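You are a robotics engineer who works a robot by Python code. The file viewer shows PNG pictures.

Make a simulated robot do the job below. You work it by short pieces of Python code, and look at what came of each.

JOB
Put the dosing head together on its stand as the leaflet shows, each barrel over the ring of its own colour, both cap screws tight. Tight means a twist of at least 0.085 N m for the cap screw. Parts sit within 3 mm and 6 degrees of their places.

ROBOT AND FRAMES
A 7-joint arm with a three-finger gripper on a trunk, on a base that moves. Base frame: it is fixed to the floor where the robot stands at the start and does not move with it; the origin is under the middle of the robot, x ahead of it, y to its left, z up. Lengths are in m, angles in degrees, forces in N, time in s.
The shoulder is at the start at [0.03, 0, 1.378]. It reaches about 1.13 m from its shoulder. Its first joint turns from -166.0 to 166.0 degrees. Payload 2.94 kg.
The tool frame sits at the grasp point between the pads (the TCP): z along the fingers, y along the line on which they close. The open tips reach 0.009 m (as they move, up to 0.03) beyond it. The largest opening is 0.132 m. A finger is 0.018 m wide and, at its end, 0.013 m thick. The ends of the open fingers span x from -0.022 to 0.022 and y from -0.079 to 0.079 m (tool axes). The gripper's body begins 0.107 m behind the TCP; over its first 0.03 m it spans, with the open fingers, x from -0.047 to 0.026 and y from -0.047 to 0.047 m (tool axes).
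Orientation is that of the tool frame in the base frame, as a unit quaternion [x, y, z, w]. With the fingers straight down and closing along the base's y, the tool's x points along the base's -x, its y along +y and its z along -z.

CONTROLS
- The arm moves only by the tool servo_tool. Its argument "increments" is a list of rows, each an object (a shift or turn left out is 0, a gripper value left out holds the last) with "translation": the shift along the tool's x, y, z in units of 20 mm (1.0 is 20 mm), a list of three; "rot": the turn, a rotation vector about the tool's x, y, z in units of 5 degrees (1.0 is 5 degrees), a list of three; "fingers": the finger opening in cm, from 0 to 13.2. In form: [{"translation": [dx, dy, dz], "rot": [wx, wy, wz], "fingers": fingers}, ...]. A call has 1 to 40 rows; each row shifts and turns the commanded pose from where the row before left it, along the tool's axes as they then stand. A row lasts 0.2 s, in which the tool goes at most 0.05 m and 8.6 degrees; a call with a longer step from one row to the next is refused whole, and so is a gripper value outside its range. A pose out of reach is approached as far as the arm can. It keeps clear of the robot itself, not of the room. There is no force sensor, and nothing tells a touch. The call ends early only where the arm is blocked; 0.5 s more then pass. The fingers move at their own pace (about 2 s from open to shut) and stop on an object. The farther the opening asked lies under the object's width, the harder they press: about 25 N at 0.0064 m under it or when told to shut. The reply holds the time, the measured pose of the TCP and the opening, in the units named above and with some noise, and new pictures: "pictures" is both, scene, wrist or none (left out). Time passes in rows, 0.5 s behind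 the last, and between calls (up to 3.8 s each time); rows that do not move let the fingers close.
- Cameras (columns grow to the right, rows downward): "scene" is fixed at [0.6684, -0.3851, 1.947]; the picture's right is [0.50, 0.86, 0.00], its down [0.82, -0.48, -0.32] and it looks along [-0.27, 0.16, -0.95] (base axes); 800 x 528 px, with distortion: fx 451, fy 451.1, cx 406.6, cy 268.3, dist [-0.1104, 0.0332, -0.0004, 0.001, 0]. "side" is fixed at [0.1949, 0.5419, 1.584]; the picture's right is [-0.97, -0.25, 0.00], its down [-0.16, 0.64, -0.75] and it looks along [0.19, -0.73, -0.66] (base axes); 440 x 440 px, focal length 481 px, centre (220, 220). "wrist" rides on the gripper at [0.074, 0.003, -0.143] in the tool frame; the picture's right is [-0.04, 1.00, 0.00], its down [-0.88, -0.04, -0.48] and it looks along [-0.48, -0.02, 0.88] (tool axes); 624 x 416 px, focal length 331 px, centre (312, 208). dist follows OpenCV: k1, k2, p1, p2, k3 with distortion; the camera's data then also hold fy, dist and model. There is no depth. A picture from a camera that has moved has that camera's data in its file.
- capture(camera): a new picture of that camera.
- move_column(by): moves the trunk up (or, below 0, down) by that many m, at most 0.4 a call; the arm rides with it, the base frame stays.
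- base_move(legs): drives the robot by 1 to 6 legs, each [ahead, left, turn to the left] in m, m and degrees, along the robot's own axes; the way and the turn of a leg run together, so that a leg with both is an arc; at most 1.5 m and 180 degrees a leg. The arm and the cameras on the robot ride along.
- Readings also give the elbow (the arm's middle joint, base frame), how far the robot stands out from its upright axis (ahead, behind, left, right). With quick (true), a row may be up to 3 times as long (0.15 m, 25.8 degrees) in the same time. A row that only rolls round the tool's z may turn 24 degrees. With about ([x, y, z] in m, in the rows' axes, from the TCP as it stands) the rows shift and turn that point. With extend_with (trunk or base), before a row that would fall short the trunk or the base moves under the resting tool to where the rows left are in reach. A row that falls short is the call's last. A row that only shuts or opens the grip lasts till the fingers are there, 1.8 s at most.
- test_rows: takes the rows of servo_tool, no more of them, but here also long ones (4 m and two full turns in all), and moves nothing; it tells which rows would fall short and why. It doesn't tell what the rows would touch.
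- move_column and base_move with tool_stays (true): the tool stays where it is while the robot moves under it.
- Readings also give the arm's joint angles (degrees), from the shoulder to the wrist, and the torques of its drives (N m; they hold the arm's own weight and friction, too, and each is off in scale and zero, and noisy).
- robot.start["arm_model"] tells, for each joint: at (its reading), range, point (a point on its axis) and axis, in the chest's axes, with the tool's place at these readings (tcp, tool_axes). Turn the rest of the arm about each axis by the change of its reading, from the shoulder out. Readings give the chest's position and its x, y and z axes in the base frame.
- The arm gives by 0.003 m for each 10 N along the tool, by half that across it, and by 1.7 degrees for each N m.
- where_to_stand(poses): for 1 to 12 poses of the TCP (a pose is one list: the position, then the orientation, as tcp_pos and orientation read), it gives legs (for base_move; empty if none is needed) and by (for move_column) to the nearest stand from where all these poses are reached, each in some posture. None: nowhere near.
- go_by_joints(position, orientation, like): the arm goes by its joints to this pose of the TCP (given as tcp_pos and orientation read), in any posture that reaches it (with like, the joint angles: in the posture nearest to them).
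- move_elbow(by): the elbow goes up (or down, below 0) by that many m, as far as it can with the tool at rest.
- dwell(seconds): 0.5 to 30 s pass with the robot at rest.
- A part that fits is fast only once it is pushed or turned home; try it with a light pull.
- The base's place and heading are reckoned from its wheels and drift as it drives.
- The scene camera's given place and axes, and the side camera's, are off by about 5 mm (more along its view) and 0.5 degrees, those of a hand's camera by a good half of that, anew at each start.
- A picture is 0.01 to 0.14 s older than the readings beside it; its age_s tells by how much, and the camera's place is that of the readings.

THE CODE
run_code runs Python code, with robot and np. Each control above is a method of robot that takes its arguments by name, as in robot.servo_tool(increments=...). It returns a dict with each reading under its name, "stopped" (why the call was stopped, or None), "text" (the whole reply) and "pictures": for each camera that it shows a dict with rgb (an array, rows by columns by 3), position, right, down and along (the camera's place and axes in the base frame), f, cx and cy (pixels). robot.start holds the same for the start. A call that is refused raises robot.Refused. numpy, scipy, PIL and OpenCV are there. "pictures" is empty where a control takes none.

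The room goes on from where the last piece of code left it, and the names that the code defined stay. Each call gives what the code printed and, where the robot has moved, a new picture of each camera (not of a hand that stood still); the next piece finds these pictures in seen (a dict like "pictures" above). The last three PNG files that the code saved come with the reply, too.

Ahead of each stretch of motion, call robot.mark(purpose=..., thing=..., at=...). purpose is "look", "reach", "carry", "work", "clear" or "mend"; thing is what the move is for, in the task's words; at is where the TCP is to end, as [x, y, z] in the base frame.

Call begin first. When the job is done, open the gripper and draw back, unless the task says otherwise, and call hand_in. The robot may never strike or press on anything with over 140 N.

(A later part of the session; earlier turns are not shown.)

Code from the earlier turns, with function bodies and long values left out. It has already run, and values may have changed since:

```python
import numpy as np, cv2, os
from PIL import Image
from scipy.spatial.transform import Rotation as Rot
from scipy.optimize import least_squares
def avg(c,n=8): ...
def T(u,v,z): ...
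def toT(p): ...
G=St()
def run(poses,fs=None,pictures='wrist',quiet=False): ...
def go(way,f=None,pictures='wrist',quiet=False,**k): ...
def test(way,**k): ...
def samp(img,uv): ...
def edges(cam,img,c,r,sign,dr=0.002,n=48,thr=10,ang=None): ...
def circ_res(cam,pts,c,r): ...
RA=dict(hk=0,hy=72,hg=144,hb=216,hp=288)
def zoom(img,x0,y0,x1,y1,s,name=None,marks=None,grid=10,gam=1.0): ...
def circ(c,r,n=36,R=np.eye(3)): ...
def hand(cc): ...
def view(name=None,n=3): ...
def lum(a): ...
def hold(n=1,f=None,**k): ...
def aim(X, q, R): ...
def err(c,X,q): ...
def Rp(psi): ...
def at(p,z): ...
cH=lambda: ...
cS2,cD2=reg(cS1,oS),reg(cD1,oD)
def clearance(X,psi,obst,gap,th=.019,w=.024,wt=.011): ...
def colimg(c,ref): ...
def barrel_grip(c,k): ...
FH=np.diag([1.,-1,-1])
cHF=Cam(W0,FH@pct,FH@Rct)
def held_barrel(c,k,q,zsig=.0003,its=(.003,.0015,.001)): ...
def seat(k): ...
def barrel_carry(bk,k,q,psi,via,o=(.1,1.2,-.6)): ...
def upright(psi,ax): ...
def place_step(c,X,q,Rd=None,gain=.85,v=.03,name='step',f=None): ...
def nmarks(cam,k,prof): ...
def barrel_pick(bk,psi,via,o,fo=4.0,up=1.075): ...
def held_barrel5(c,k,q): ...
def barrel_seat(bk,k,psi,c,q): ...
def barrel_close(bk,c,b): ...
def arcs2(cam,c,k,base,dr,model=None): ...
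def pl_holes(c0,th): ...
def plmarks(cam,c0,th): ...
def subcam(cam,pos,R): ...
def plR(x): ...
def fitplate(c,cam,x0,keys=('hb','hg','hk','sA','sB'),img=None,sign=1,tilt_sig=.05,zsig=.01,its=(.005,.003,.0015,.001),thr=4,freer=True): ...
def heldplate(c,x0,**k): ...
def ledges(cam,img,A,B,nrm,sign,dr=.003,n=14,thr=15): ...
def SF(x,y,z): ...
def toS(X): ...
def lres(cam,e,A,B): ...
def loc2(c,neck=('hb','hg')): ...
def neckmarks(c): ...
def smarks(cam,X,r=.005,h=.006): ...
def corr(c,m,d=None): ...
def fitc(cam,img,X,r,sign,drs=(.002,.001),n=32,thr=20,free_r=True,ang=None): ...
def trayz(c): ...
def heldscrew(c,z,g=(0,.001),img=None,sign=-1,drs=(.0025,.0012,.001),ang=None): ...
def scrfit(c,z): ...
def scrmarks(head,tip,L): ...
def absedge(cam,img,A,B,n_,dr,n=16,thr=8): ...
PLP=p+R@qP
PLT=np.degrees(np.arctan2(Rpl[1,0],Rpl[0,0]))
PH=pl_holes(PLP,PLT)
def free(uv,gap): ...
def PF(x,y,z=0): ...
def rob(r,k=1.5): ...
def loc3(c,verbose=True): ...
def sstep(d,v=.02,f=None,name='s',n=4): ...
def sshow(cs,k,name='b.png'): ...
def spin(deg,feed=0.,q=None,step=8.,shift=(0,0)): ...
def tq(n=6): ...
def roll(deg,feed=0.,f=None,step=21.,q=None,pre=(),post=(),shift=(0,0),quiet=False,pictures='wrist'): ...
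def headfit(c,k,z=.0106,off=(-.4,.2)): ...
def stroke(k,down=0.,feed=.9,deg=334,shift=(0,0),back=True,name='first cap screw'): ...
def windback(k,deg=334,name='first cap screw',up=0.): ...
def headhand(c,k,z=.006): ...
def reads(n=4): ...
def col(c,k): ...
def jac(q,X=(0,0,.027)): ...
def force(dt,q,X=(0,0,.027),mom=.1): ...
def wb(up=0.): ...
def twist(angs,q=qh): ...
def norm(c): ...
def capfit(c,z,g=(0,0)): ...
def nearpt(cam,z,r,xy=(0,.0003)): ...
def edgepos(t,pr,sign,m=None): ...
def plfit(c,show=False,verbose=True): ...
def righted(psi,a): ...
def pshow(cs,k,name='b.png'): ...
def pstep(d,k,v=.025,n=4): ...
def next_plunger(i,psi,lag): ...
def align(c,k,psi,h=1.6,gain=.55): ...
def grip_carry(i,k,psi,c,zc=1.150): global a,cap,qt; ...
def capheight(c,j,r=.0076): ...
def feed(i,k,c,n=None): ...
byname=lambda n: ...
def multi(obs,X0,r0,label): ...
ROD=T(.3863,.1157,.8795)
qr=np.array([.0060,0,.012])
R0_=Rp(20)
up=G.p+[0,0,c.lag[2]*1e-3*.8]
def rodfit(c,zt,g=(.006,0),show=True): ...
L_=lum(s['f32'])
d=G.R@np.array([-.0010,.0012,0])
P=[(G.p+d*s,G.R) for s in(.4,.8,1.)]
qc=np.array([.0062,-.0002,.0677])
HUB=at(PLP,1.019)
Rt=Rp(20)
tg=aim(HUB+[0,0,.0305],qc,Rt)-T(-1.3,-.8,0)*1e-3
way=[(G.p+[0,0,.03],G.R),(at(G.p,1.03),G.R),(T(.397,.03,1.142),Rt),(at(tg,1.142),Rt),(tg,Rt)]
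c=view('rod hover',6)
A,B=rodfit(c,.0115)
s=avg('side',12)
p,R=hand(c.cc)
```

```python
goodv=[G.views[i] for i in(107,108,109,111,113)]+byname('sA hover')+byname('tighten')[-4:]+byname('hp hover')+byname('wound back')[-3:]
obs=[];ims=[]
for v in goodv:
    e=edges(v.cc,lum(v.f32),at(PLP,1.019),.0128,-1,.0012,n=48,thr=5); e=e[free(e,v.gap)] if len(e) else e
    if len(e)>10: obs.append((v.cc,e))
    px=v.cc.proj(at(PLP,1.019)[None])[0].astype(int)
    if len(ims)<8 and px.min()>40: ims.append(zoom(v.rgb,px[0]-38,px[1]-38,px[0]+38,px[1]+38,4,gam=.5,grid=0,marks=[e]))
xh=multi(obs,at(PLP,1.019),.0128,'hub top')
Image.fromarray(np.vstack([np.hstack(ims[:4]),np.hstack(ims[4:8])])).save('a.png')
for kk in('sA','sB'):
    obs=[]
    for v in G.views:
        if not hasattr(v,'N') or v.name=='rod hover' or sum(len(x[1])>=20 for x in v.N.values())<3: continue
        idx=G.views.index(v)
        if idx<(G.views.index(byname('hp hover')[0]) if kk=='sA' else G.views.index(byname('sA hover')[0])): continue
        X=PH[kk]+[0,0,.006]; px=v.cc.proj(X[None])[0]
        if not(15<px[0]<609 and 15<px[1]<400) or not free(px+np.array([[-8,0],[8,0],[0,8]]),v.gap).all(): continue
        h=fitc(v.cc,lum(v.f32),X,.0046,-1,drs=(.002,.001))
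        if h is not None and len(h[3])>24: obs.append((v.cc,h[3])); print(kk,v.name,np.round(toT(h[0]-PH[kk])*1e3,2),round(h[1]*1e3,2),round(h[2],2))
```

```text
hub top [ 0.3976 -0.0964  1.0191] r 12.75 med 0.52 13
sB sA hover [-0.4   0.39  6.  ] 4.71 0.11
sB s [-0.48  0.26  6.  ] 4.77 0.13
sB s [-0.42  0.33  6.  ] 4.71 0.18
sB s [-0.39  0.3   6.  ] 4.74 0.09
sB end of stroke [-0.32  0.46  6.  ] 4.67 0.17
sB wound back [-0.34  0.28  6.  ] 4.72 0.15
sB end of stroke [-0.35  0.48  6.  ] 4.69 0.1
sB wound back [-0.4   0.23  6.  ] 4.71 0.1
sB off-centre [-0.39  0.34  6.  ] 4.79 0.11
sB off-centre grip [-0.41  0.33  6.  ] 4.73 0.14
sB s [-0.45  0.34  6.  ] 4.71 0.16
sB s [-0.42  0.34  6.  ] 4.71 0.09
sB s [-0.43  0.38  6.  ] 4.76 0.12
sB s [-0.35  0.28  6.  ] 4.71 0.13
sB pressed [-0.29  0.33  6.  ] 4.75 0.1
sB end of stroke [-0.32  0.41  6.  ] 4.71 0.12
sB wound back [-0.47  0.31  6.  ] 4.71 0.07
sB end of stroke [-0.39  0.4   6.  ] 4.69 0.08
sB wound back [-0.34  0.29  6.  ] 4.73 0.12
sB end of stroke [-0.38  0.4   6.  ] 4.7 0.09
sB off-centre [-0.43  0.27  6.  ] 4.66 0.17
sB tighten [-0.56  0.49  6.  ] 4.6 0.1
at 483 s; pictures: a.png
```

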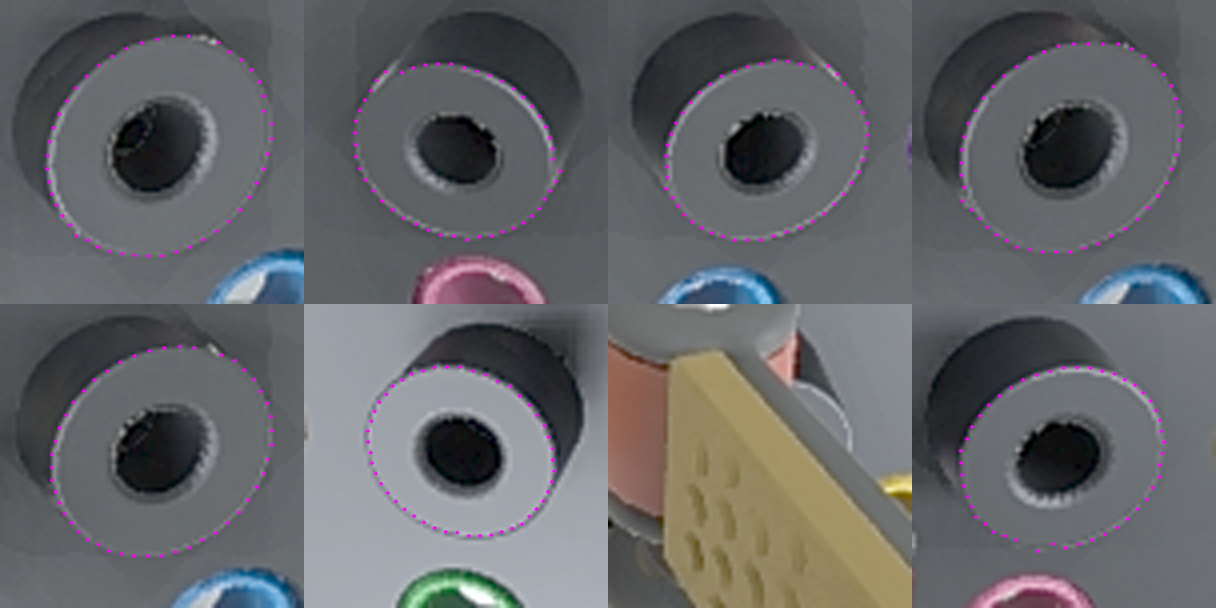

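```python
HUB=xh[:3].copy(); SH={'sA':PH['sA']+T(-.2,.42,6)*1e-3,'sB':PH['sB']+T(-.4,.35,6)*1e-3}
def loc4(c,verbose=True,hub=True,mask=None):
    cc=corr(c,G.m); Rq=Rot.from_euler('z',PLT,degrees=True).as_matrix(); L_=lum(c.f32)
    LN=dict(F=(PF(-.05815,-.06),PF(-.05815,.06),-Rq[:,0]),Bk=(PF(.05785,-.06),PF(.05785,.06),Rq[:,0]),L=(PF(-.046,-.07215),PF(.046,-.07215),-Rq[:,1]),R=(PF(-.046,.07185),PF(.046,.07185),Rq[:,1]))
    ok=lambda e: e[free(e,c.gap)&(True if mask is None else ~mask(e))] if len(e) else e
    for dr in (.0035,.0015):
        E={}
        for k,(A,B,n_) in LN.items():
            if (cc.pos-A)@n_>0: A=A-[0,0,.008];B=B-[0,0,.008]
            E[k]=(A,B,ok(ledges(cc,c.f32[...,1],A,B,n_,1,dr,24,14)))
        N={}
        for k,X in SH.items():
            e=ok(edges(cc,L_,X,.0047,-1,min(dr,.002),n=24,thr=25))
            if len(e)>12: N[k]=(X,e,.0047,.5)
        if hub:
            e=ok(edges(cc,L_,HUB,.01275,-1,min(dr,.002),n=48,thr=5))
            if len(e)>8: N['hub']=(HUB,e,.01275,.5)
        def f(d):
            q=corr(c,G.m,d); r=[]
            for k,(A,B,e) in E.items():
                if len(e): r.append(lres(q,e,A,B)/1.)
            for k,(X,e,rr,sg) in N.items(): r.append(circ_res(q,e,X,rr)/sg)
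            return np.r_[d[:3]/.0008,d[3:]/np.radians(.08),rob(np.concatenate(r))]
        s=least_squares(f,np.zeros(6),x_scale=1e-3); cc=corr(c,G.m,s.x)
    c.cc=cc;c.d=s.x;c.E=[v[2] for v in E.values()]+[v[1] for v in N.values()]; p,R=hand(cc)
    if verbose: print('loc4',{k:len(v[2]) for k,v in E.items()},{k:len(v[1]) for k,v in N.items()},'d',np.round(toT(s.x[:3])*1e3,2),np.round(np.degrees(s.x[3:]),2),'med',round(np.median(abs(s.fun)),2),'hand',toT(p),'tilt',np.round(np.degrees(toT(R[:,2])[:2]),2),'hand-cmd',np.round(toT(p-c.cmd[0])*1e3,2))
    return p,R
rodmask=lambda e:(np.hypot(e[:,0]-312.5,e[:,1]-144.5)<15)
loc4(c,mask=rodmask); err(c,HUB,B)
def rshow(cs,name='b.png'):
    Image.fromarray(np.hstack([np.vstack([zoom(c.rgb,292,106,334,150,10,gam=.55,grid=0),zoom(c.rgb,292,106,334,150,10,gam=.55,marks=[(c.cc.proj(circ(HUB,.01275,30)),(0,255,0)),c.cc.proj(circ(HUB,.0053,20)),(cH().proj(circ(qe,.005,16)),(255,255,0))])]) for c in cs])).save(name)
for L in(.018,.02,.022): print(L,cH().proj(circ(B+[0,0,L],.005,60))[:,1].min())
qe=B+[0,0,.02]; rshow([c])
Image.fromarray(zoom(c.rgb,200,0,440,200,4,gam=.6,marks=[np.vstack(c.E)])).save('a.png') if False else zoom(c.rgb,200,0,440,200,4,name='a.png',gam=.6,marks=[np.vstack(c.E)])
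```

```text
loc4 {'F': 23, 'Bk': 6, 'L': 14, 'R': 9} {'sA': 24, 'sB': 24, 'hub': 28} d [ 0.05 -1.04 -0.58] [ 0.    0.06 -0.03] med 0.53 hand [ 0.4036 -0.0935  1.1184] tilt [-0.16 -0.29] hand-cmd [-0.98 -0.73  1.19]
part-target mm [-0.14  0.17 31.66]
0.018 129.244485579968
0.02 128.46383893138636
0.022 127.6952038854764
at 483 s; pictures: b.png, a.png
```

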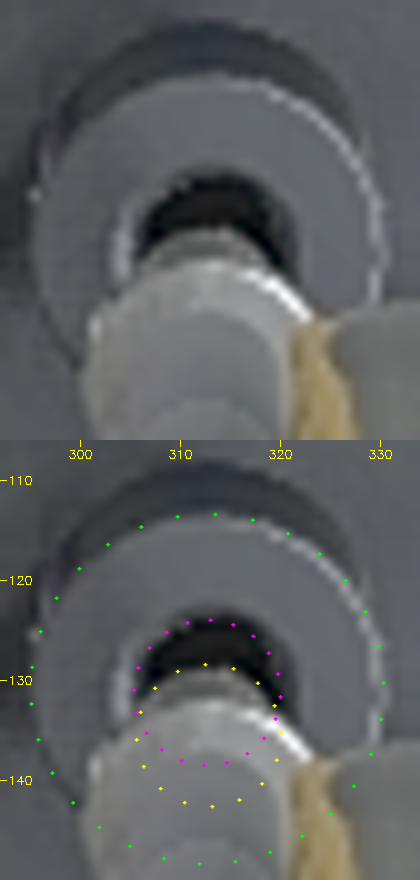

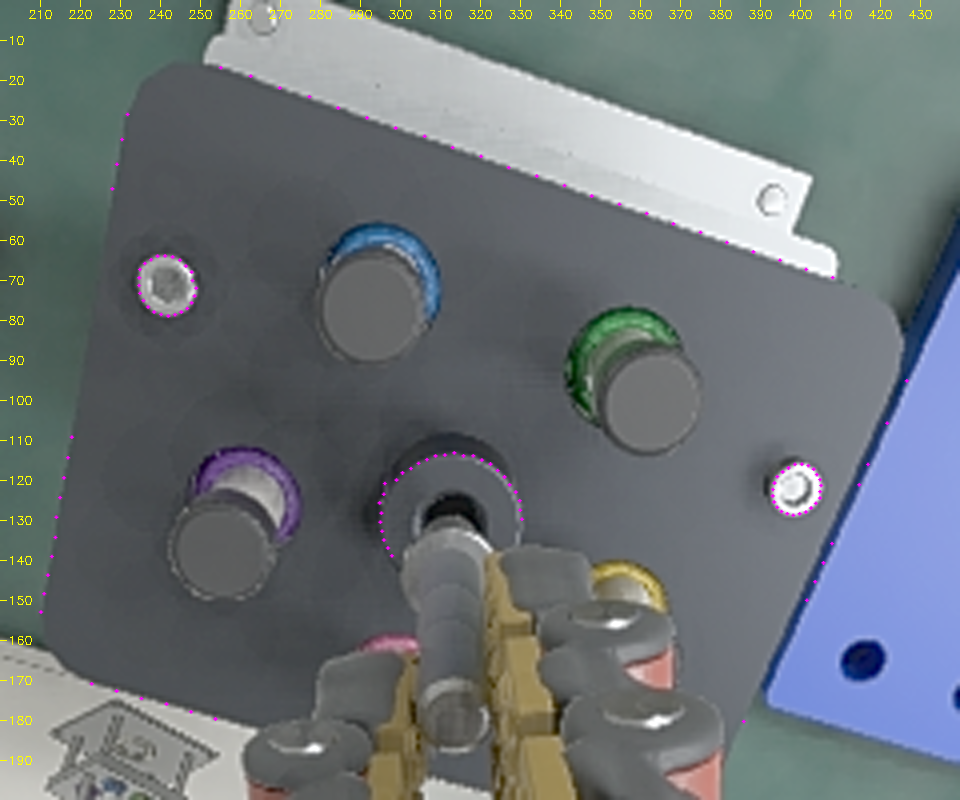

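```python
qc=B.copy()
def rstep(d,v=.025,n=4,f0=None):
    r=go([(G.p+T(*d)*1e-3,None)],None,v=v,quiet=True); c=view('r',n); p,R=loc4(c,False,mask=rodmask); c.tau=np.array(r['joint torques'])
    c.e=toT(p+R@qc-HUB)*1e3; c.lag=toT(p-G.p)*1e3
    print(r['time'],r['stopped'],'collar top-hub',np.round(c.e,2),'hand-cmd',np.round(c.lag,2),'tilt',np.round(np.degrees(toT(R[:,2])[:2]),2),'gap',r['finger_gap'],'F',force(c.tau-f0,c.q)[:3] if f0 is not None else c.tau); return c
c=rstep([0,0,-9.]); cs=[c]; fr=c.tau
if np.hypot(*c.e[:2])<1.:
    c=rstep([0,0,-7.5],v=.02,f0=fr); cs.append(c)
rshow(cs)
```

```text
484.4 None collar top-hub [ 0.16  0.16 22.8 ] hand-cmd [-0.6  -0.68  1.32] tilt [-0.22 -0.34] gap 0.0101 F [ -0.24 -11.68 -16.13 -11.89   0.05   0.03  -0.06]
485.3 None collar top-hub [ 0.03  0.63 17.01] hand-cmd [-0.84 -0.15  3.04] tilt [-0.13 -0.39] gap 0.0101 F [ 0.43  0.8  -2.88]
at 485 s; pictures: scene, wrist, side, b.png
```

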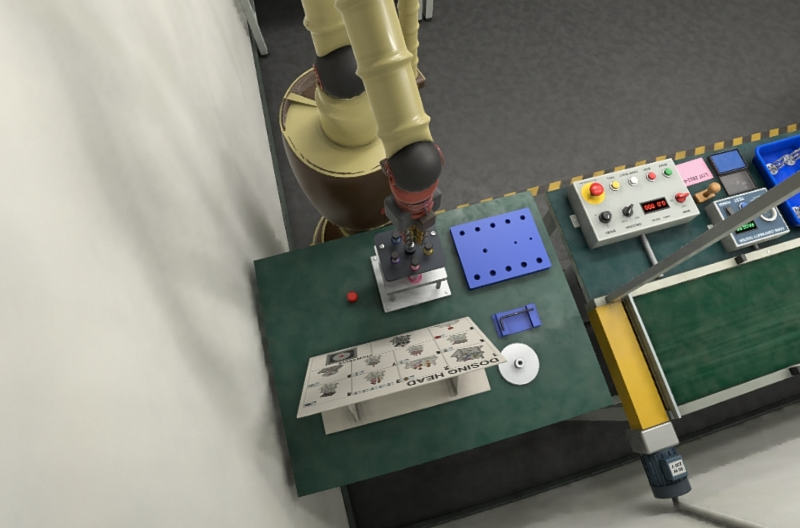

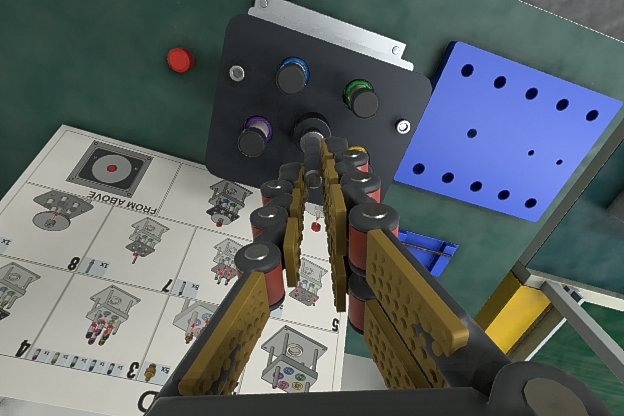

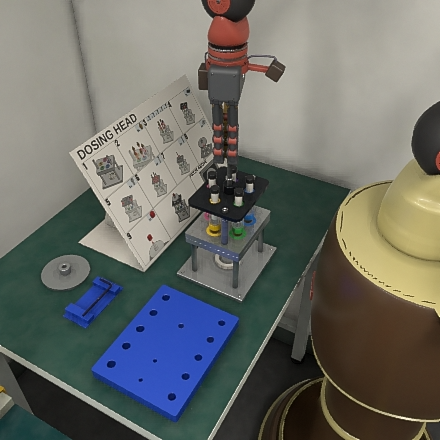

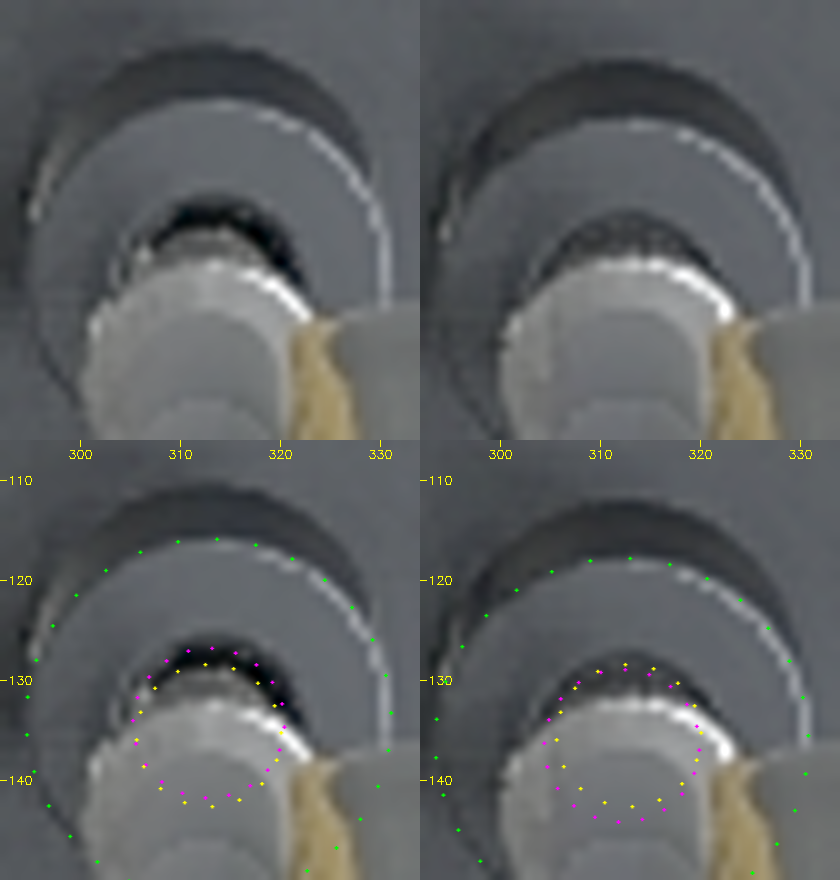

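```python
robot.mark(purpose='work',thing='guide rod (press home)',at=[float(x) for x in G.p-[0,0,.012]])
c=rstep([0,-.2,-4.],v=.015,f0=fr); A,B=rodfit(c,.0115,show=False); rshow([c])
```

```text
486.3 None collar top-hub [ 1.12  0.75 12.15] hand-cmd [0.58 0.08 2.15] tilt [-0.4  -0.31] gap 0.0101 F [ 0.96  0.24 -4.62]
top [ 6.43 -0.45 11.5 ] 4.72 0.49 22 collar [ 7.51 -0.28 67.7 ] 8.01 0.27 32 lean [1.1  0.17]
at 486 s; pictures: scene, wrist, side, b.png
```

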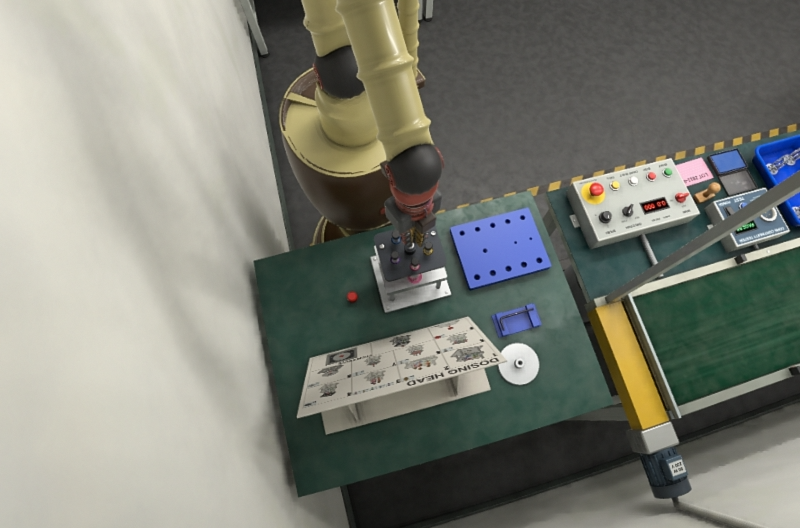

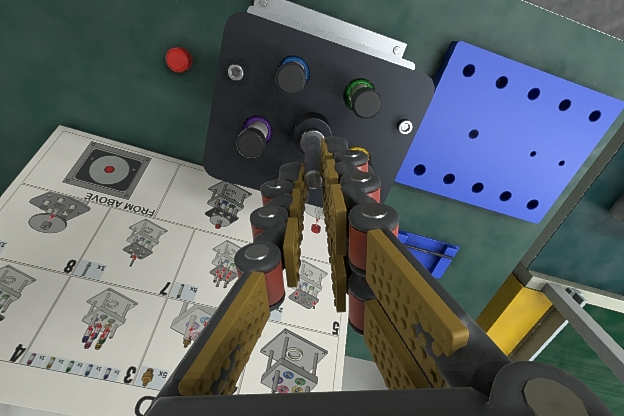

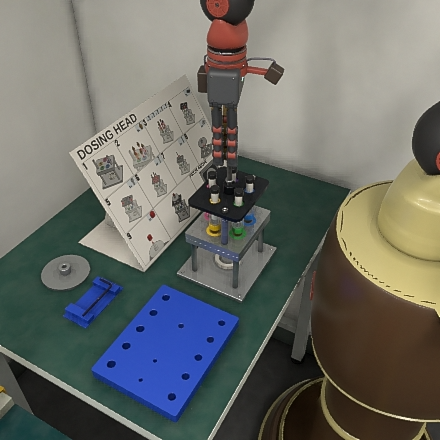

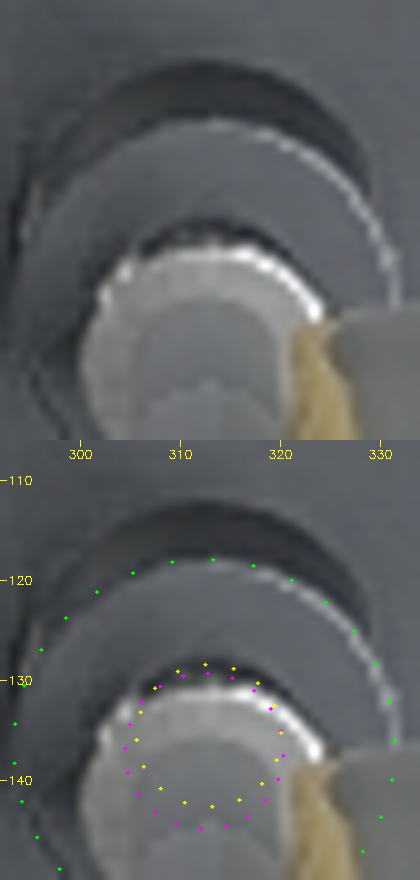

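```python
c=rstep([-.8,-.3,-8.],v=.015,f0=fr); A,B=rodfit(c,.0115,show=False); cs=[c]
if force(c.tau-fr,c.q)[2]>-14 and abs(c.gap-.01)<.0015:
    c=rstep([0,0,-4.5],v=.015,f0=fr); A,B=rodfit(c,.0115,show=False); cs.append(c)
rshow(cs)
```

```text
487.3 None collar top-hub [0.67 0.44 8.88] hand-cmd [ 0.29 -0.02  6.94] tilt [ 0.14 -0.24] gap 0.0101 F [ -0.66  -0.83 -13.11]
top [ 6.47 -0.48 11.5 ] 4.74 0.47 23 collar [ 7.21 -0.04 67.7 ] 8.03 0.15 32 lean [0.75 0.45]
488.4 None collar top-hub [0.78 0.08 4.34] hand-cmd [ 0.68 -0.33  6.88] tilt [-0.1  -0.28] gap 0.0101 F [  0.88  -0.74 -13.35]
top [ 6.22 -0.7  11.5 ] 4.8 0.53 22 collar [ 6.96  0.23 67.7 ] 8.15 0.12 34 lean [0.75 0.95]
at 488 s; pictures: scene, wrist, side, b.png
```

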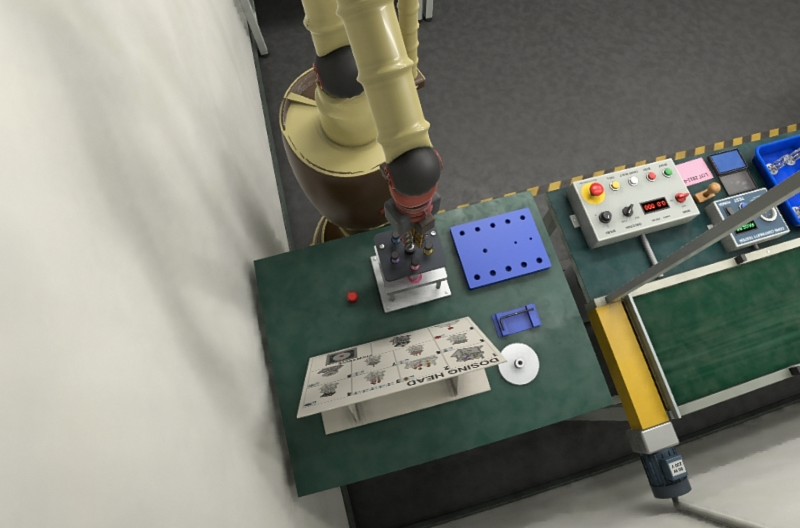

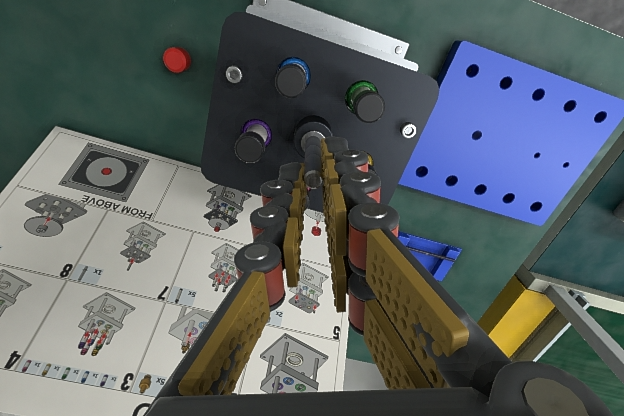

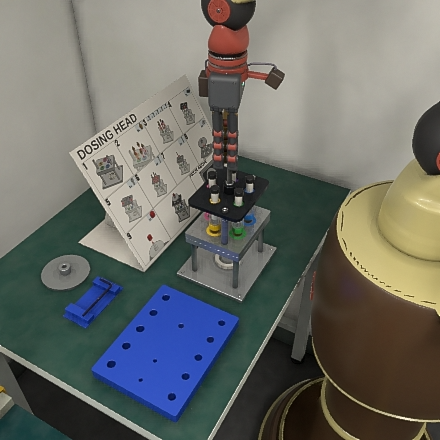

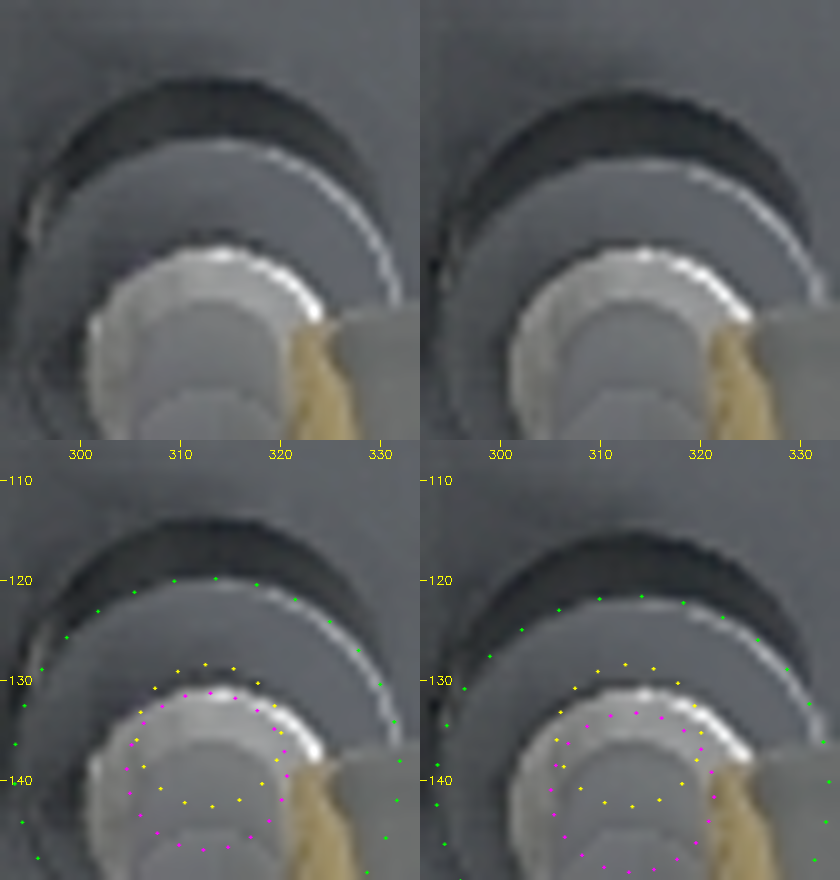

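```python
c=rstep([0,0,-5.],v=.015,f0=fr); A,B=rodfit(c,.0115,show=False); rshow([c])
```

```text
489.6 None collar top-hub [ 0.73 -0.22  0.54] hand-cmd [ 0.6  -0.85  8.1 ] tilt [-0.08 -0.09] gap 0.0101 F [  0.19  -1.83 -18.46]
top [ 4.66 -0.97 11.5 ] 4.94 0.51 24 collar [ 5.7  0.3 67.7] 8.28 0.15 33 lean [1.05 1.29]
at 490 s; pictures: scene, wrist, side, b.png
```

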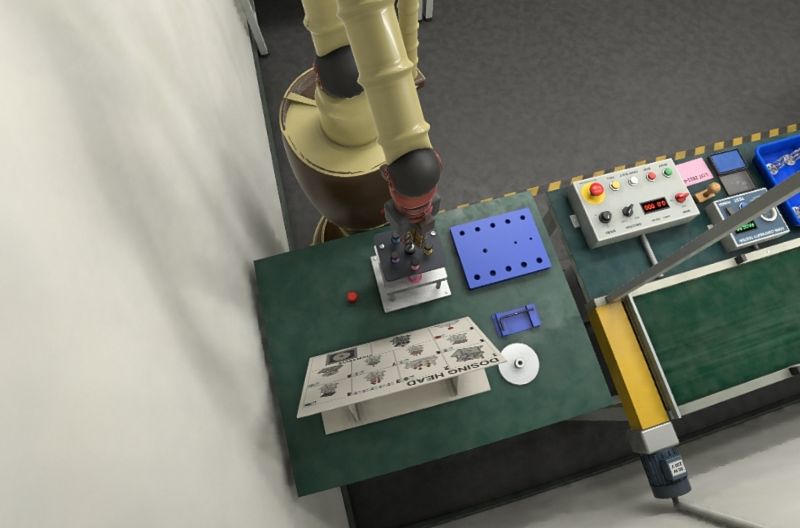

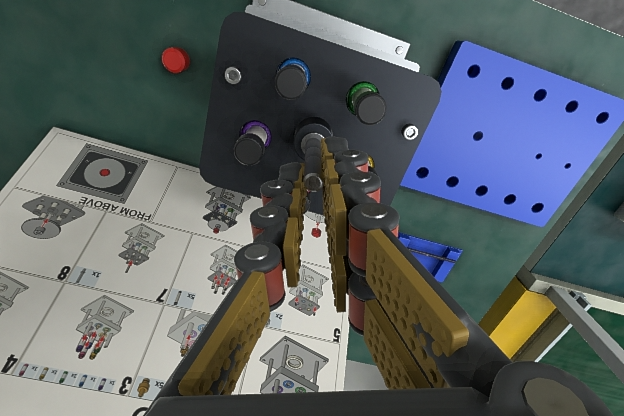

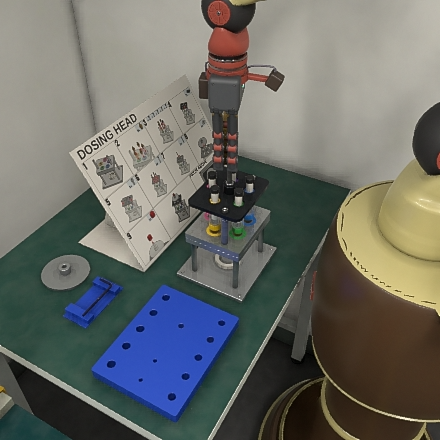

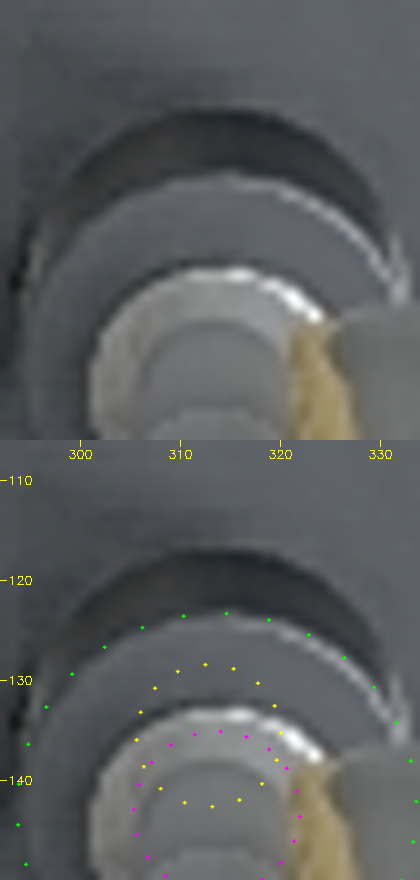

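```python
c=view('rod pressed',8); p,R=loc4(c,mask=rodmask); A,B=rodfit(c,.0078,show=False); print('collar top over hub',np.round(toT(p+R@B-HUB)*1e3,2))
h=fitc(c.cc,c.f32[...,0],HUB+[0,0,.0035],.008,-1,drs=(.002,.001),n=48); print('collar at z=3.5',np.round(toT(h[0]-HUB)*1e3,2),h[1])
sel=[v for v in G.views if v.name in('off-centre grip','off-centre twist','snug','tighten','pressed','rod grip') or (v.name=='end of stroke' and v.gap>.007)]
def fingerpos(v,ref):
    out=[]
    for (x0,y0,x1,y1) in((240,240,282,300),(345,205,400,265)):
        a=cv2.Sobel(lum(ref.f32),cv2.CV_32F,1,0)[y0:y1,x0:x1]; b=cv2.Sobel(lum(v.f32),cv2.CV_32F,1,0)[y0:y1,x0-6:x1+6]
        m=cv2.matchTemplate(np.abs(b),np.abs(a),cv2.TM_CCOEFF_NORMED)[0]; j=int(np.clip(m.argmax(),1,len(m)-2)); out.append(j-6+.5*(m[j-1]-m[j+1])/(m[j-1]-2*m[j]+m[j+1]))
    return np.round(out,2)
for v in sel: print(G.views.index(v),v.name,v.gap,v.q[6],fingerpos(v,sel[0]))
```

```text
loc4 {'F': 22, 'Bk': 5, 'L': 15, 'R': 16} {'sA': 24, 'sB': 24, 'hub': 25} d [-0.44 -0.09  0.05] [ 0.1   0.05 -0.08] med 0.56 hand [ 0.4043 -0.0941  1.0873] tilt [-0.08 -0.09] hand-cmd [ 0.61 -0.84  8.09]
top [ 6.32 -0.89  7.8 ] 4.82 0.52 24 collar [ 6.87  0.35 64.  ] 8.15 0.16 35 lean [0.57 1.27]
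collar top over hub [0.1  0.15 4.24]
collar at z=3.5 [0.28 0.21 3.5 ] 0.008138055807259419
120 tighten 0.0059 -83.8 [0.01 0.02]
121 tighten 0.0 -1.2 [ 3.85 -1.55]
122 tighten 0.0 82.9 [4.02 0.08]
123 tighten 0.0 166.1 [3.98 4.63]
126 off-centre grip 0.0102 -167.0 [-7.18  6.1 ]
127 off-centre twist 0.0091 -146.6 [-5.22  4.92]
128 snug 0.0087 -138.6 [-4.82  4.42]
141 off-centre grip 0.0094 -166.3 [-5.65  5.42]
146 pressed 0.0094 -165.6 [-5.5   5.32]
147 end of stroke 0.0083 167.7 [-5.43  3.93]
153 tighten 0.0095 -166.5 [-6.23  5.92]
154 tighten 0.0095 -119.9 [-6.07  5.33]
155 tighten 0.0095 -76.2 [-6.05  5.44]
156 tighten 0.0095 -31.2 [-48.8   5.5]
157 tighten 0.0095 5.8 [-6.75  5.84]
158 tighten 0.0087 40.9 [-5.04  4.39]
159 tighten 0.0096 63.4 [-7.04  6.  ]
199 rod grip 0.0101 16.2 [-5.91  5.16]
at 490 s; pictures: none, as the robot has not moved
```

```python
robot.mark(purpose='work',thing='guide rod (light pull)',at=[float(x) for x in G.p+[0,0,.0105]])
qc=B.copy(); c0=c
c=rstep([0,0,10.5],v=.03,f0=fr); A,B=rodfit(c,.0078,show=False)
obst=[(PH['hg'],.009),(PH['hy'],.009),(PLP,.013)]
for sx in(1,-1):
    print(sx,[(ps,round(1e3*clearance(SH['sB']-Rp(ps)@np.array([sx*.0062,0,0]),ps,obst,.010,th=.017,w=.022,wt=.0095)),round(1e3*clearance(SH['sB']-Rp(ps)@np.array([sx*.0062,0,0]),ps,obst,.017,th=.017,w=.022,wt=.0095))) for ps in range(-180,180,10)])
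```

```text
490.6 None collar top-hub [-0.74 -0.12  4.3 ] hand-cmd [-0.33 -1.16 -2.34] tilt [ 0.01 -0.06] gap 0.0101 F [-2.14 -1.89  6.01]
top [ 6.66 -0.95  7.8 ] 4.82 0.36 25 collar [ 6.39  0.27 64.  ] 8.1 0.19 32 lean [-0.28  1.24]
1 [(-180, 6, 2), (-170, 4, 0), (-160, 0, -3), (-150, -4, -7), (-140, -6, -6), (-130, -3, -3), (-120, 0, 0), (-110, 1, 2), (-100, 4, 4), (-90, 4, 0), (-80, -1, -4), (-70, -3, -4), (-60, -1, -1), (-50, 2, -1), (-40, 4, 0), (-30, 6, 2), (-20, 7, 4), (-10, 7, 4), (0, 7, 4), (10, 7, 6), (20, 5, 3), (30, 6, 3), (40, 8, 5), (50, 10, 6), (60, 10, 7), (70, 10, 7), (80, 11, 9), (90, 12, 12), (100, 10, 10), (110, 7, 7), (120, 3, 2), (130, 2, -1), (140, 4, 0), (150, 6, 2), (160, 7, 4), (170, 7, 4)]
-1 [(-180, -2, -2), (-170, -3, -6), (-160, 2, -2), (-150, 3, 2), (-140, 6, 5), (-130, 10, 6), (-120, 10, 7), (-110, 9, 6), (-100, 7, 4), (-90, 5, 2), (-80, 6, 4), (-70, 8, 8), (-60, 12, 12), (-50, 12, 11), (-40, 9, 7), (-30, 7, 4), (-20, 7, 4), (-10, 7, 4), (0, 6, 2), (10, 4, 0), (20, 2, -1), (30, 3, 2), (40, 7, 7), (50, 10, 7), (60, 8, 7), (70, 4, 6), (80, 1, 2), (90, 0, 0), (100, -3, -3), (110, -6, -6), (120, -4, -8), (130, 0, -3), (140, 4, 0), (150, 4, 2), (160, 3, 3), (170, 1, 1)]
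at 491 s; pictures: scene, wrist, side
```

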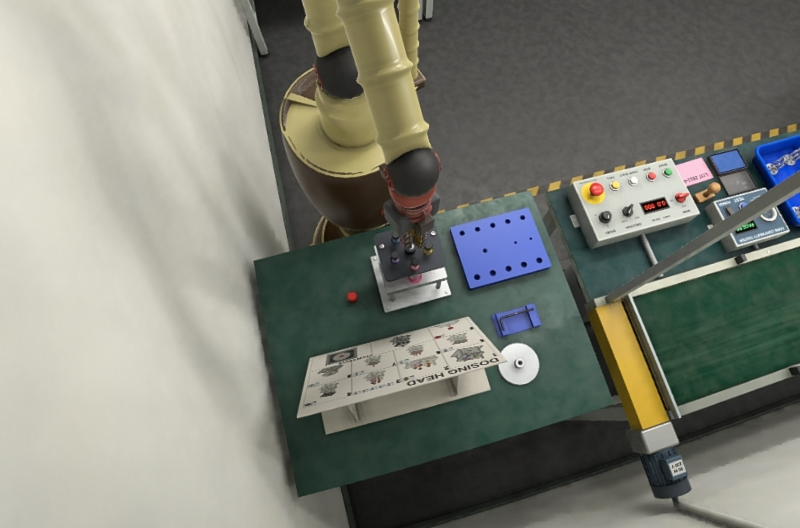

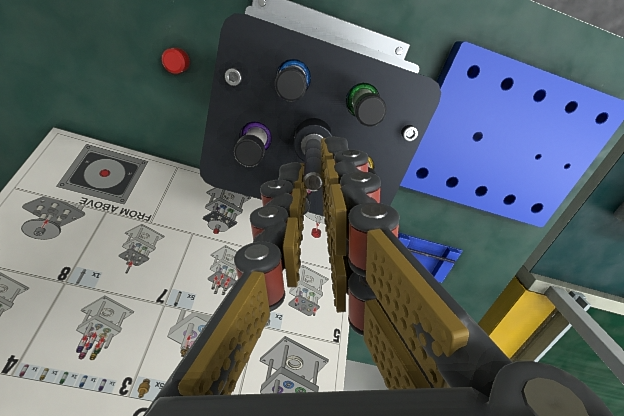

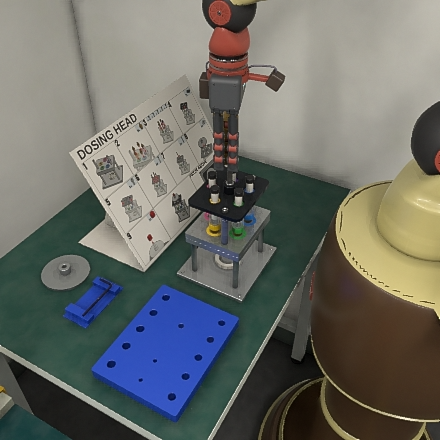

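```python
dn=G.p-[0,0,.002]
robot.mark(purpose='clear',thing='guide rod',at=[float(x) for x in G.p+[0,0,.035]])
run([(dn,G.R),(dn,G.R)],[None,1.8],quiet=True,pictures='none')
RB=Rp(99); qh=np.array([.0060,0,.0255]); tg=aim(SH['sB'],qh,RB)-T(-1.,-.8,0)*1e-3; tg[2]=1.0345
way=[(at(G.p,1.125),G.R),(at(tg,1.12),Rp(90)),(at(tg,1.085),RB),(tg,RB)]
test(way)
robot.mark(purpose='mend',thing='first cap screw (its last twist was not shown to be tight)',at=[float(x) for x in tg])
r=go(way,v=.08,w=40,blend=.015)
c=view('B again',6); loc4(c,hub=False); headhand(c,'sB'); cB20=c
zoom(c.rgb,280,130,350,200,11,name='b.png',gam=.55)
```

```text
every row is in reach
t=495.6 stop=None hand=[ 0.3752 -0.0283  1.0352] hand-cmd=[0.3 0.5 0.7] rot=[-0.1   0.11  0.12] tiltz=[-0.11 -0.1 ] read-hand=[-1.5 -0.2  0. ] gap=0.0176 q=[-3.6, -13.4, 36.8, 119.9, 0.0, 36.7, -80.8] tau=[-0.36, -12.48, -16.27, -9.51, 0.02, 0.02, 0.03]
loc4 {'F': 15, 'Bk': 3, 'L': 0, 'R': 8} {} d [-1.47 -0.21  0.27] [0.01 0.05 0.01] med 0.17 hand [ 0.3736 -0.0286  1.0354] tilt [-0.15 -0.11] hand-cmd [-1.31  0.31  0.93]
head rel hole [-0.69  0.68  6.  ] r 4.59 rms 0.11 n 32 in hand [ 6.73  0.03 28.24]
at 496 s; pictures: scene, wrist, side, b.png
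```

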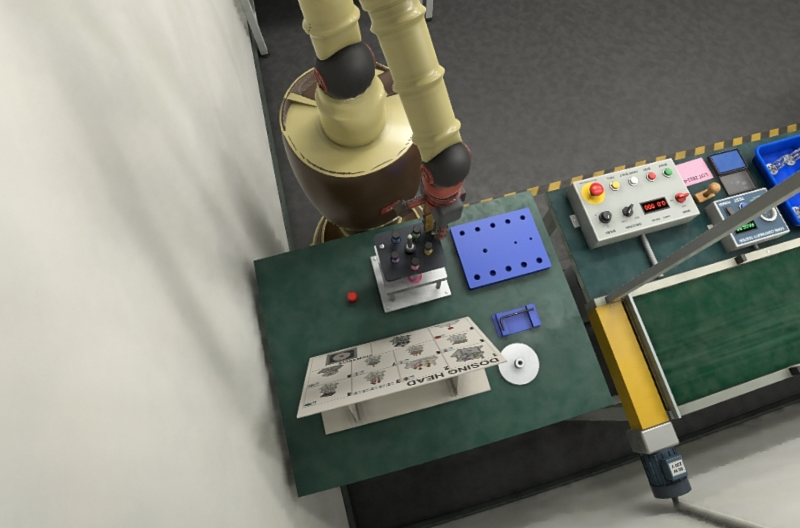

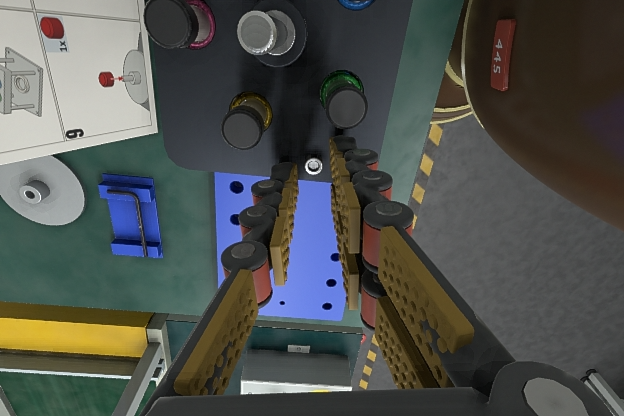

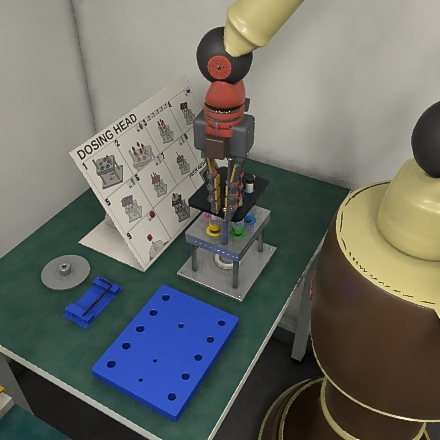

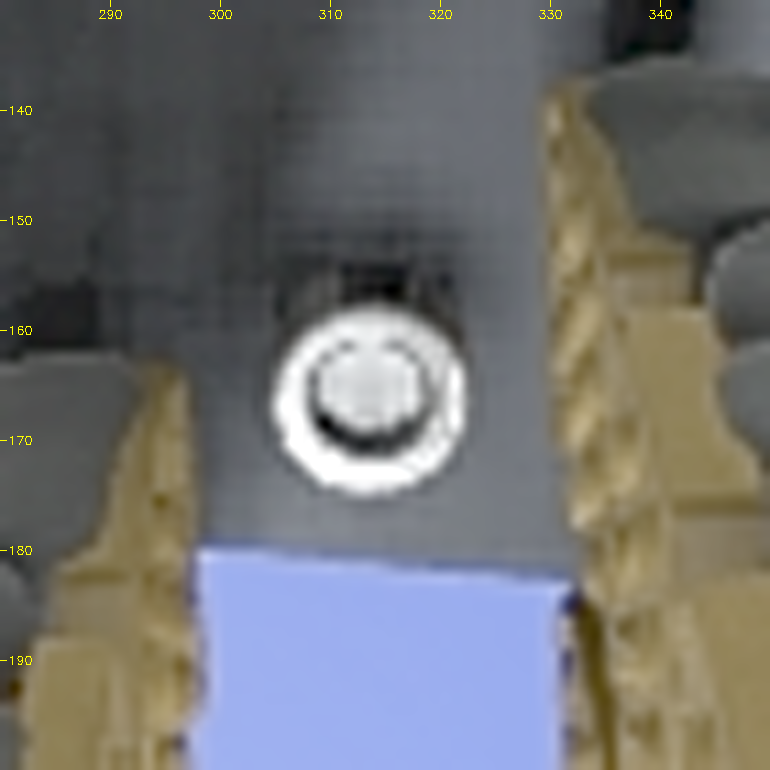

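```python
p1=G.p+G.R@np.array([.0002,0,0])-[0,0,.0028]
r=run([(G.p*.4+p1*.6,G.R),(p1,G.R)],quiet=True); c=view('B again',5); loc4(c,hub=False); X_,q=headhand(c,'sB'); print(r['joint torques'])
if 0.0052<q[0]<.0074:
    robot.mark(purpose='work',thing='first cap screw (tighten)',at=[float(x) for x in G.p])
    r=hold(3,0.,quiet=True); c=view('B tighten',6); cs=[c]; print('gap',r['finger_gap'],r['joint torques'],fingerpos(c,sel[0]))
    for angs in([5,8,4],[4,6,3]):
        r=twist(angs,np.array([q[0],0,0])); c=view('B tighten',6); cs.append(c); print(r['time'],'gap',r['finger_gap'],'J7',r['joint angles'][6],r['joint torques'],fingerpos(c,sel[0]))
    Image.fromarray(np.hstack([zoom(k.rgb,301,154,327,184,12,gam=.7) for k in cs])).save('b.png')
```

```text
loc4 {'F': 15, 'Bk': 10, 'L': 0, 'R': 7} {} d [-0.94  0.48 -1.86] [0.01 0.04 0.01] med 0.18 hand [ 0.3732 -0.0287  1.0313] tilt [-0.17 -0.12] hand-cmd [-1.76  0.33 -0.42]
head rel hole [-1.38  0.65  6.  ] r 4.56 rms 0.11 n 32 in hand [ 6.54  0.29 24.09]
[0.5, -12.58, -16.12, -9.52, -0.01, 0.02, -0.04]
gap 0.0088 [-0.04, -12.32, -17.49, -11.58, -0.1, -0.54, -0.18] [-4.79  3.98]
498.6 gap 0.0089 J7 -63.9 [-0.27, -12.16, -16.9, -10.52, 0.36, -0.46, 0.13] [-5.05  4.36]
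499.4 gap 0.0097 J7 -51.5 [-1.08, -12.35, -17.31, -11.85, 0.98, -1.25, -0.01] [-5.78  5.1 ]
at 499 s; pictures: scene, wrist, side, b.png
```

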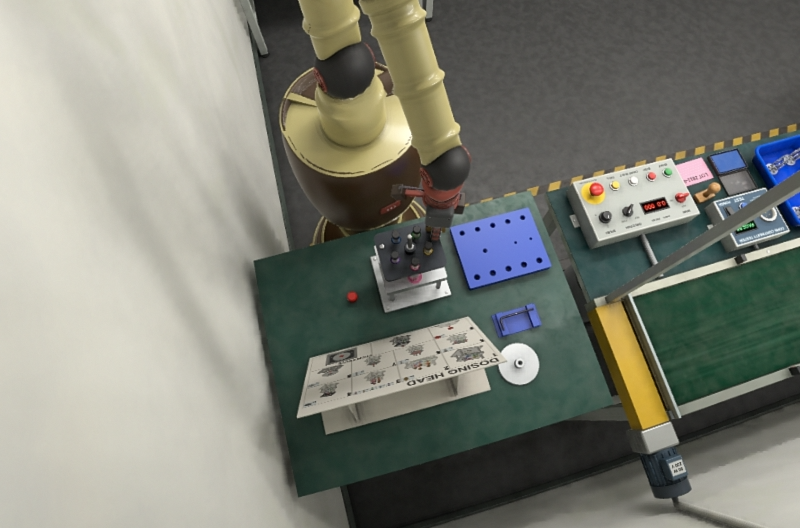

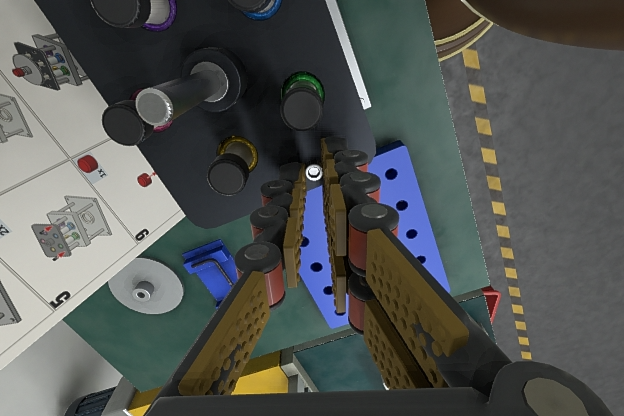

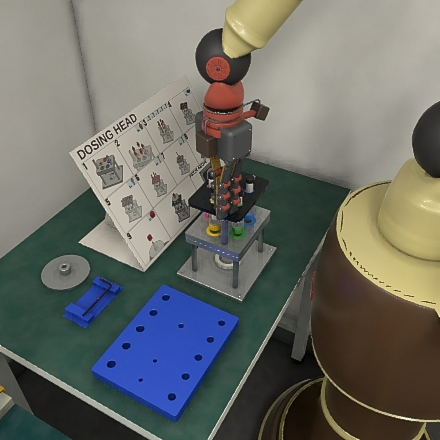

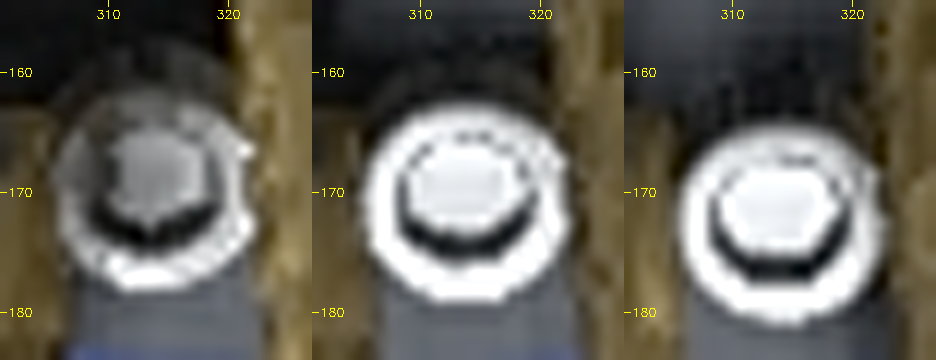

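```python
D0=T(.692,.108,.8195); cand=[]
for i,v in enumerate(G.views):
    if not hasattr(v,'cc'): continue
    px=v.cc.proj(D0[None])[0]
    if 20<px[0]<604 and 20<px[1]<385 and (D0-v.cc.pos)@v.cc.along>0 and (free(px+np.array([[-14,0],[14,0],[0,12]]),v.gap).all() or v.name in('P1 at',)): cand.append((i,v.name,np.round(px),round(np.linalg.norm(D0-v.cc.pos),3)))
print(cand)
ims=[]
for n in('P0 out','P1 at','P2 at','P4 at','B again','hk hover'):
    v=byname(n)[0]; px=v.cc.proj(D0[None])[0].astype(int); x0=int(np.clip(px[0]-30,0,564)); y0=int(np.clip(px[1]-35,0,356)); ims.append(zoom(v.rgb,x0,y0,x0+60,y0+60,6,gam=1,marks=[v.cc.proj(circ(D0,.011,20))]))
Image.fromarray(np.vstack([np.hstack(ims[:3]),np.hstack(ims[3:])])).save('a.png')
```

```text
Traceback (most recent call last):
  File "code178", line 5, in <module>
    if 20<px[0]<604 and 20<px[1]<385 and (D0-v.cc.pos)@v.cc.along>0 and (free(px+np.array([[-14,0],[14,0],[0,12]]),v.gap).all() or v.name in('P1 at',)): cand.append((i,v.name,np.round(px),round(np.linalg.norm(D0-v.cc.pos),3)))
                                                       ^^^^^^^^^^
AttributeError: 'Cam' object has no attribute 'along'
at 499 s; pictures: none, as the robot has not moved
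```

```python
ims=[]; DN=('P0 out','P1 at','P2 at','P4 at','B again','hk hover')
for n in DN:
    v=byname(n)[0]; px=v.cc.proj(D0[None])[0].astype(int); x0=int(np.clip(px[0]-30,0,564)); y0=int(np.clip(px[1]-35,0,356)); ims.append(zoom(v.rgb,x0,y0,x0+60,y0+60,6,gam=1,marks=[v.cc.proj(circ(D0,.011,20))]))
Image.fromarray(np.vstack([np.hstack(ims[:3]),np.hstack(ims[3:])])).save('a.png')
obs=[]
for n in DN+('hg hover','P0 hover','hy hover'):
    v=byname(n)[0]; img=v.f32[...,0]
    h=fitc(v.cc,img,at(D0,.8015),.052,-1,drs=(.008,.003,.002),n=48,thr=40)
    if h is None: continue
    e=h[3][free(h[3],v.gap)|(n=='P1 at')|(n=='P2 at')]; obs.append((v.cc,e)); print(n,toT(h[0]),round(h[1]*1e3,1),round(h[2],2),len(e))
xd=multi(obs,at(D0,.8015),.052,'disc rim')
```

```text
P0 out [0.6949 0.1079 0.8015] 52.4 0.1 28
P1 at [0.6975 0.1084 0.8015] 52.6 0.08 48
P2 at [0.6976 0.1074 0.8015] 52.7 0.09 41
P4 at [0.6973 0.1062 0.8015] 52.9 0.08 29
B again [0.6961 0.1095 0.8015] 52.7 0.1 30
hk hover [0.6953 0.108  0.8015] 52.5 0.1 43
hg hover [0.6951 0.1089 0.8015] 52.5 0.11 48
P0 hover [0.6955 0.1064 0.8015] 52.4 0.08 20
hy hover [0.6945 0.1107 0.8015] 51.8 0.12 0
disc rim [0.6928 0.1079 0.8049] r 52.04 med 0.3 9
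at 499 s; pictures: a.png
```

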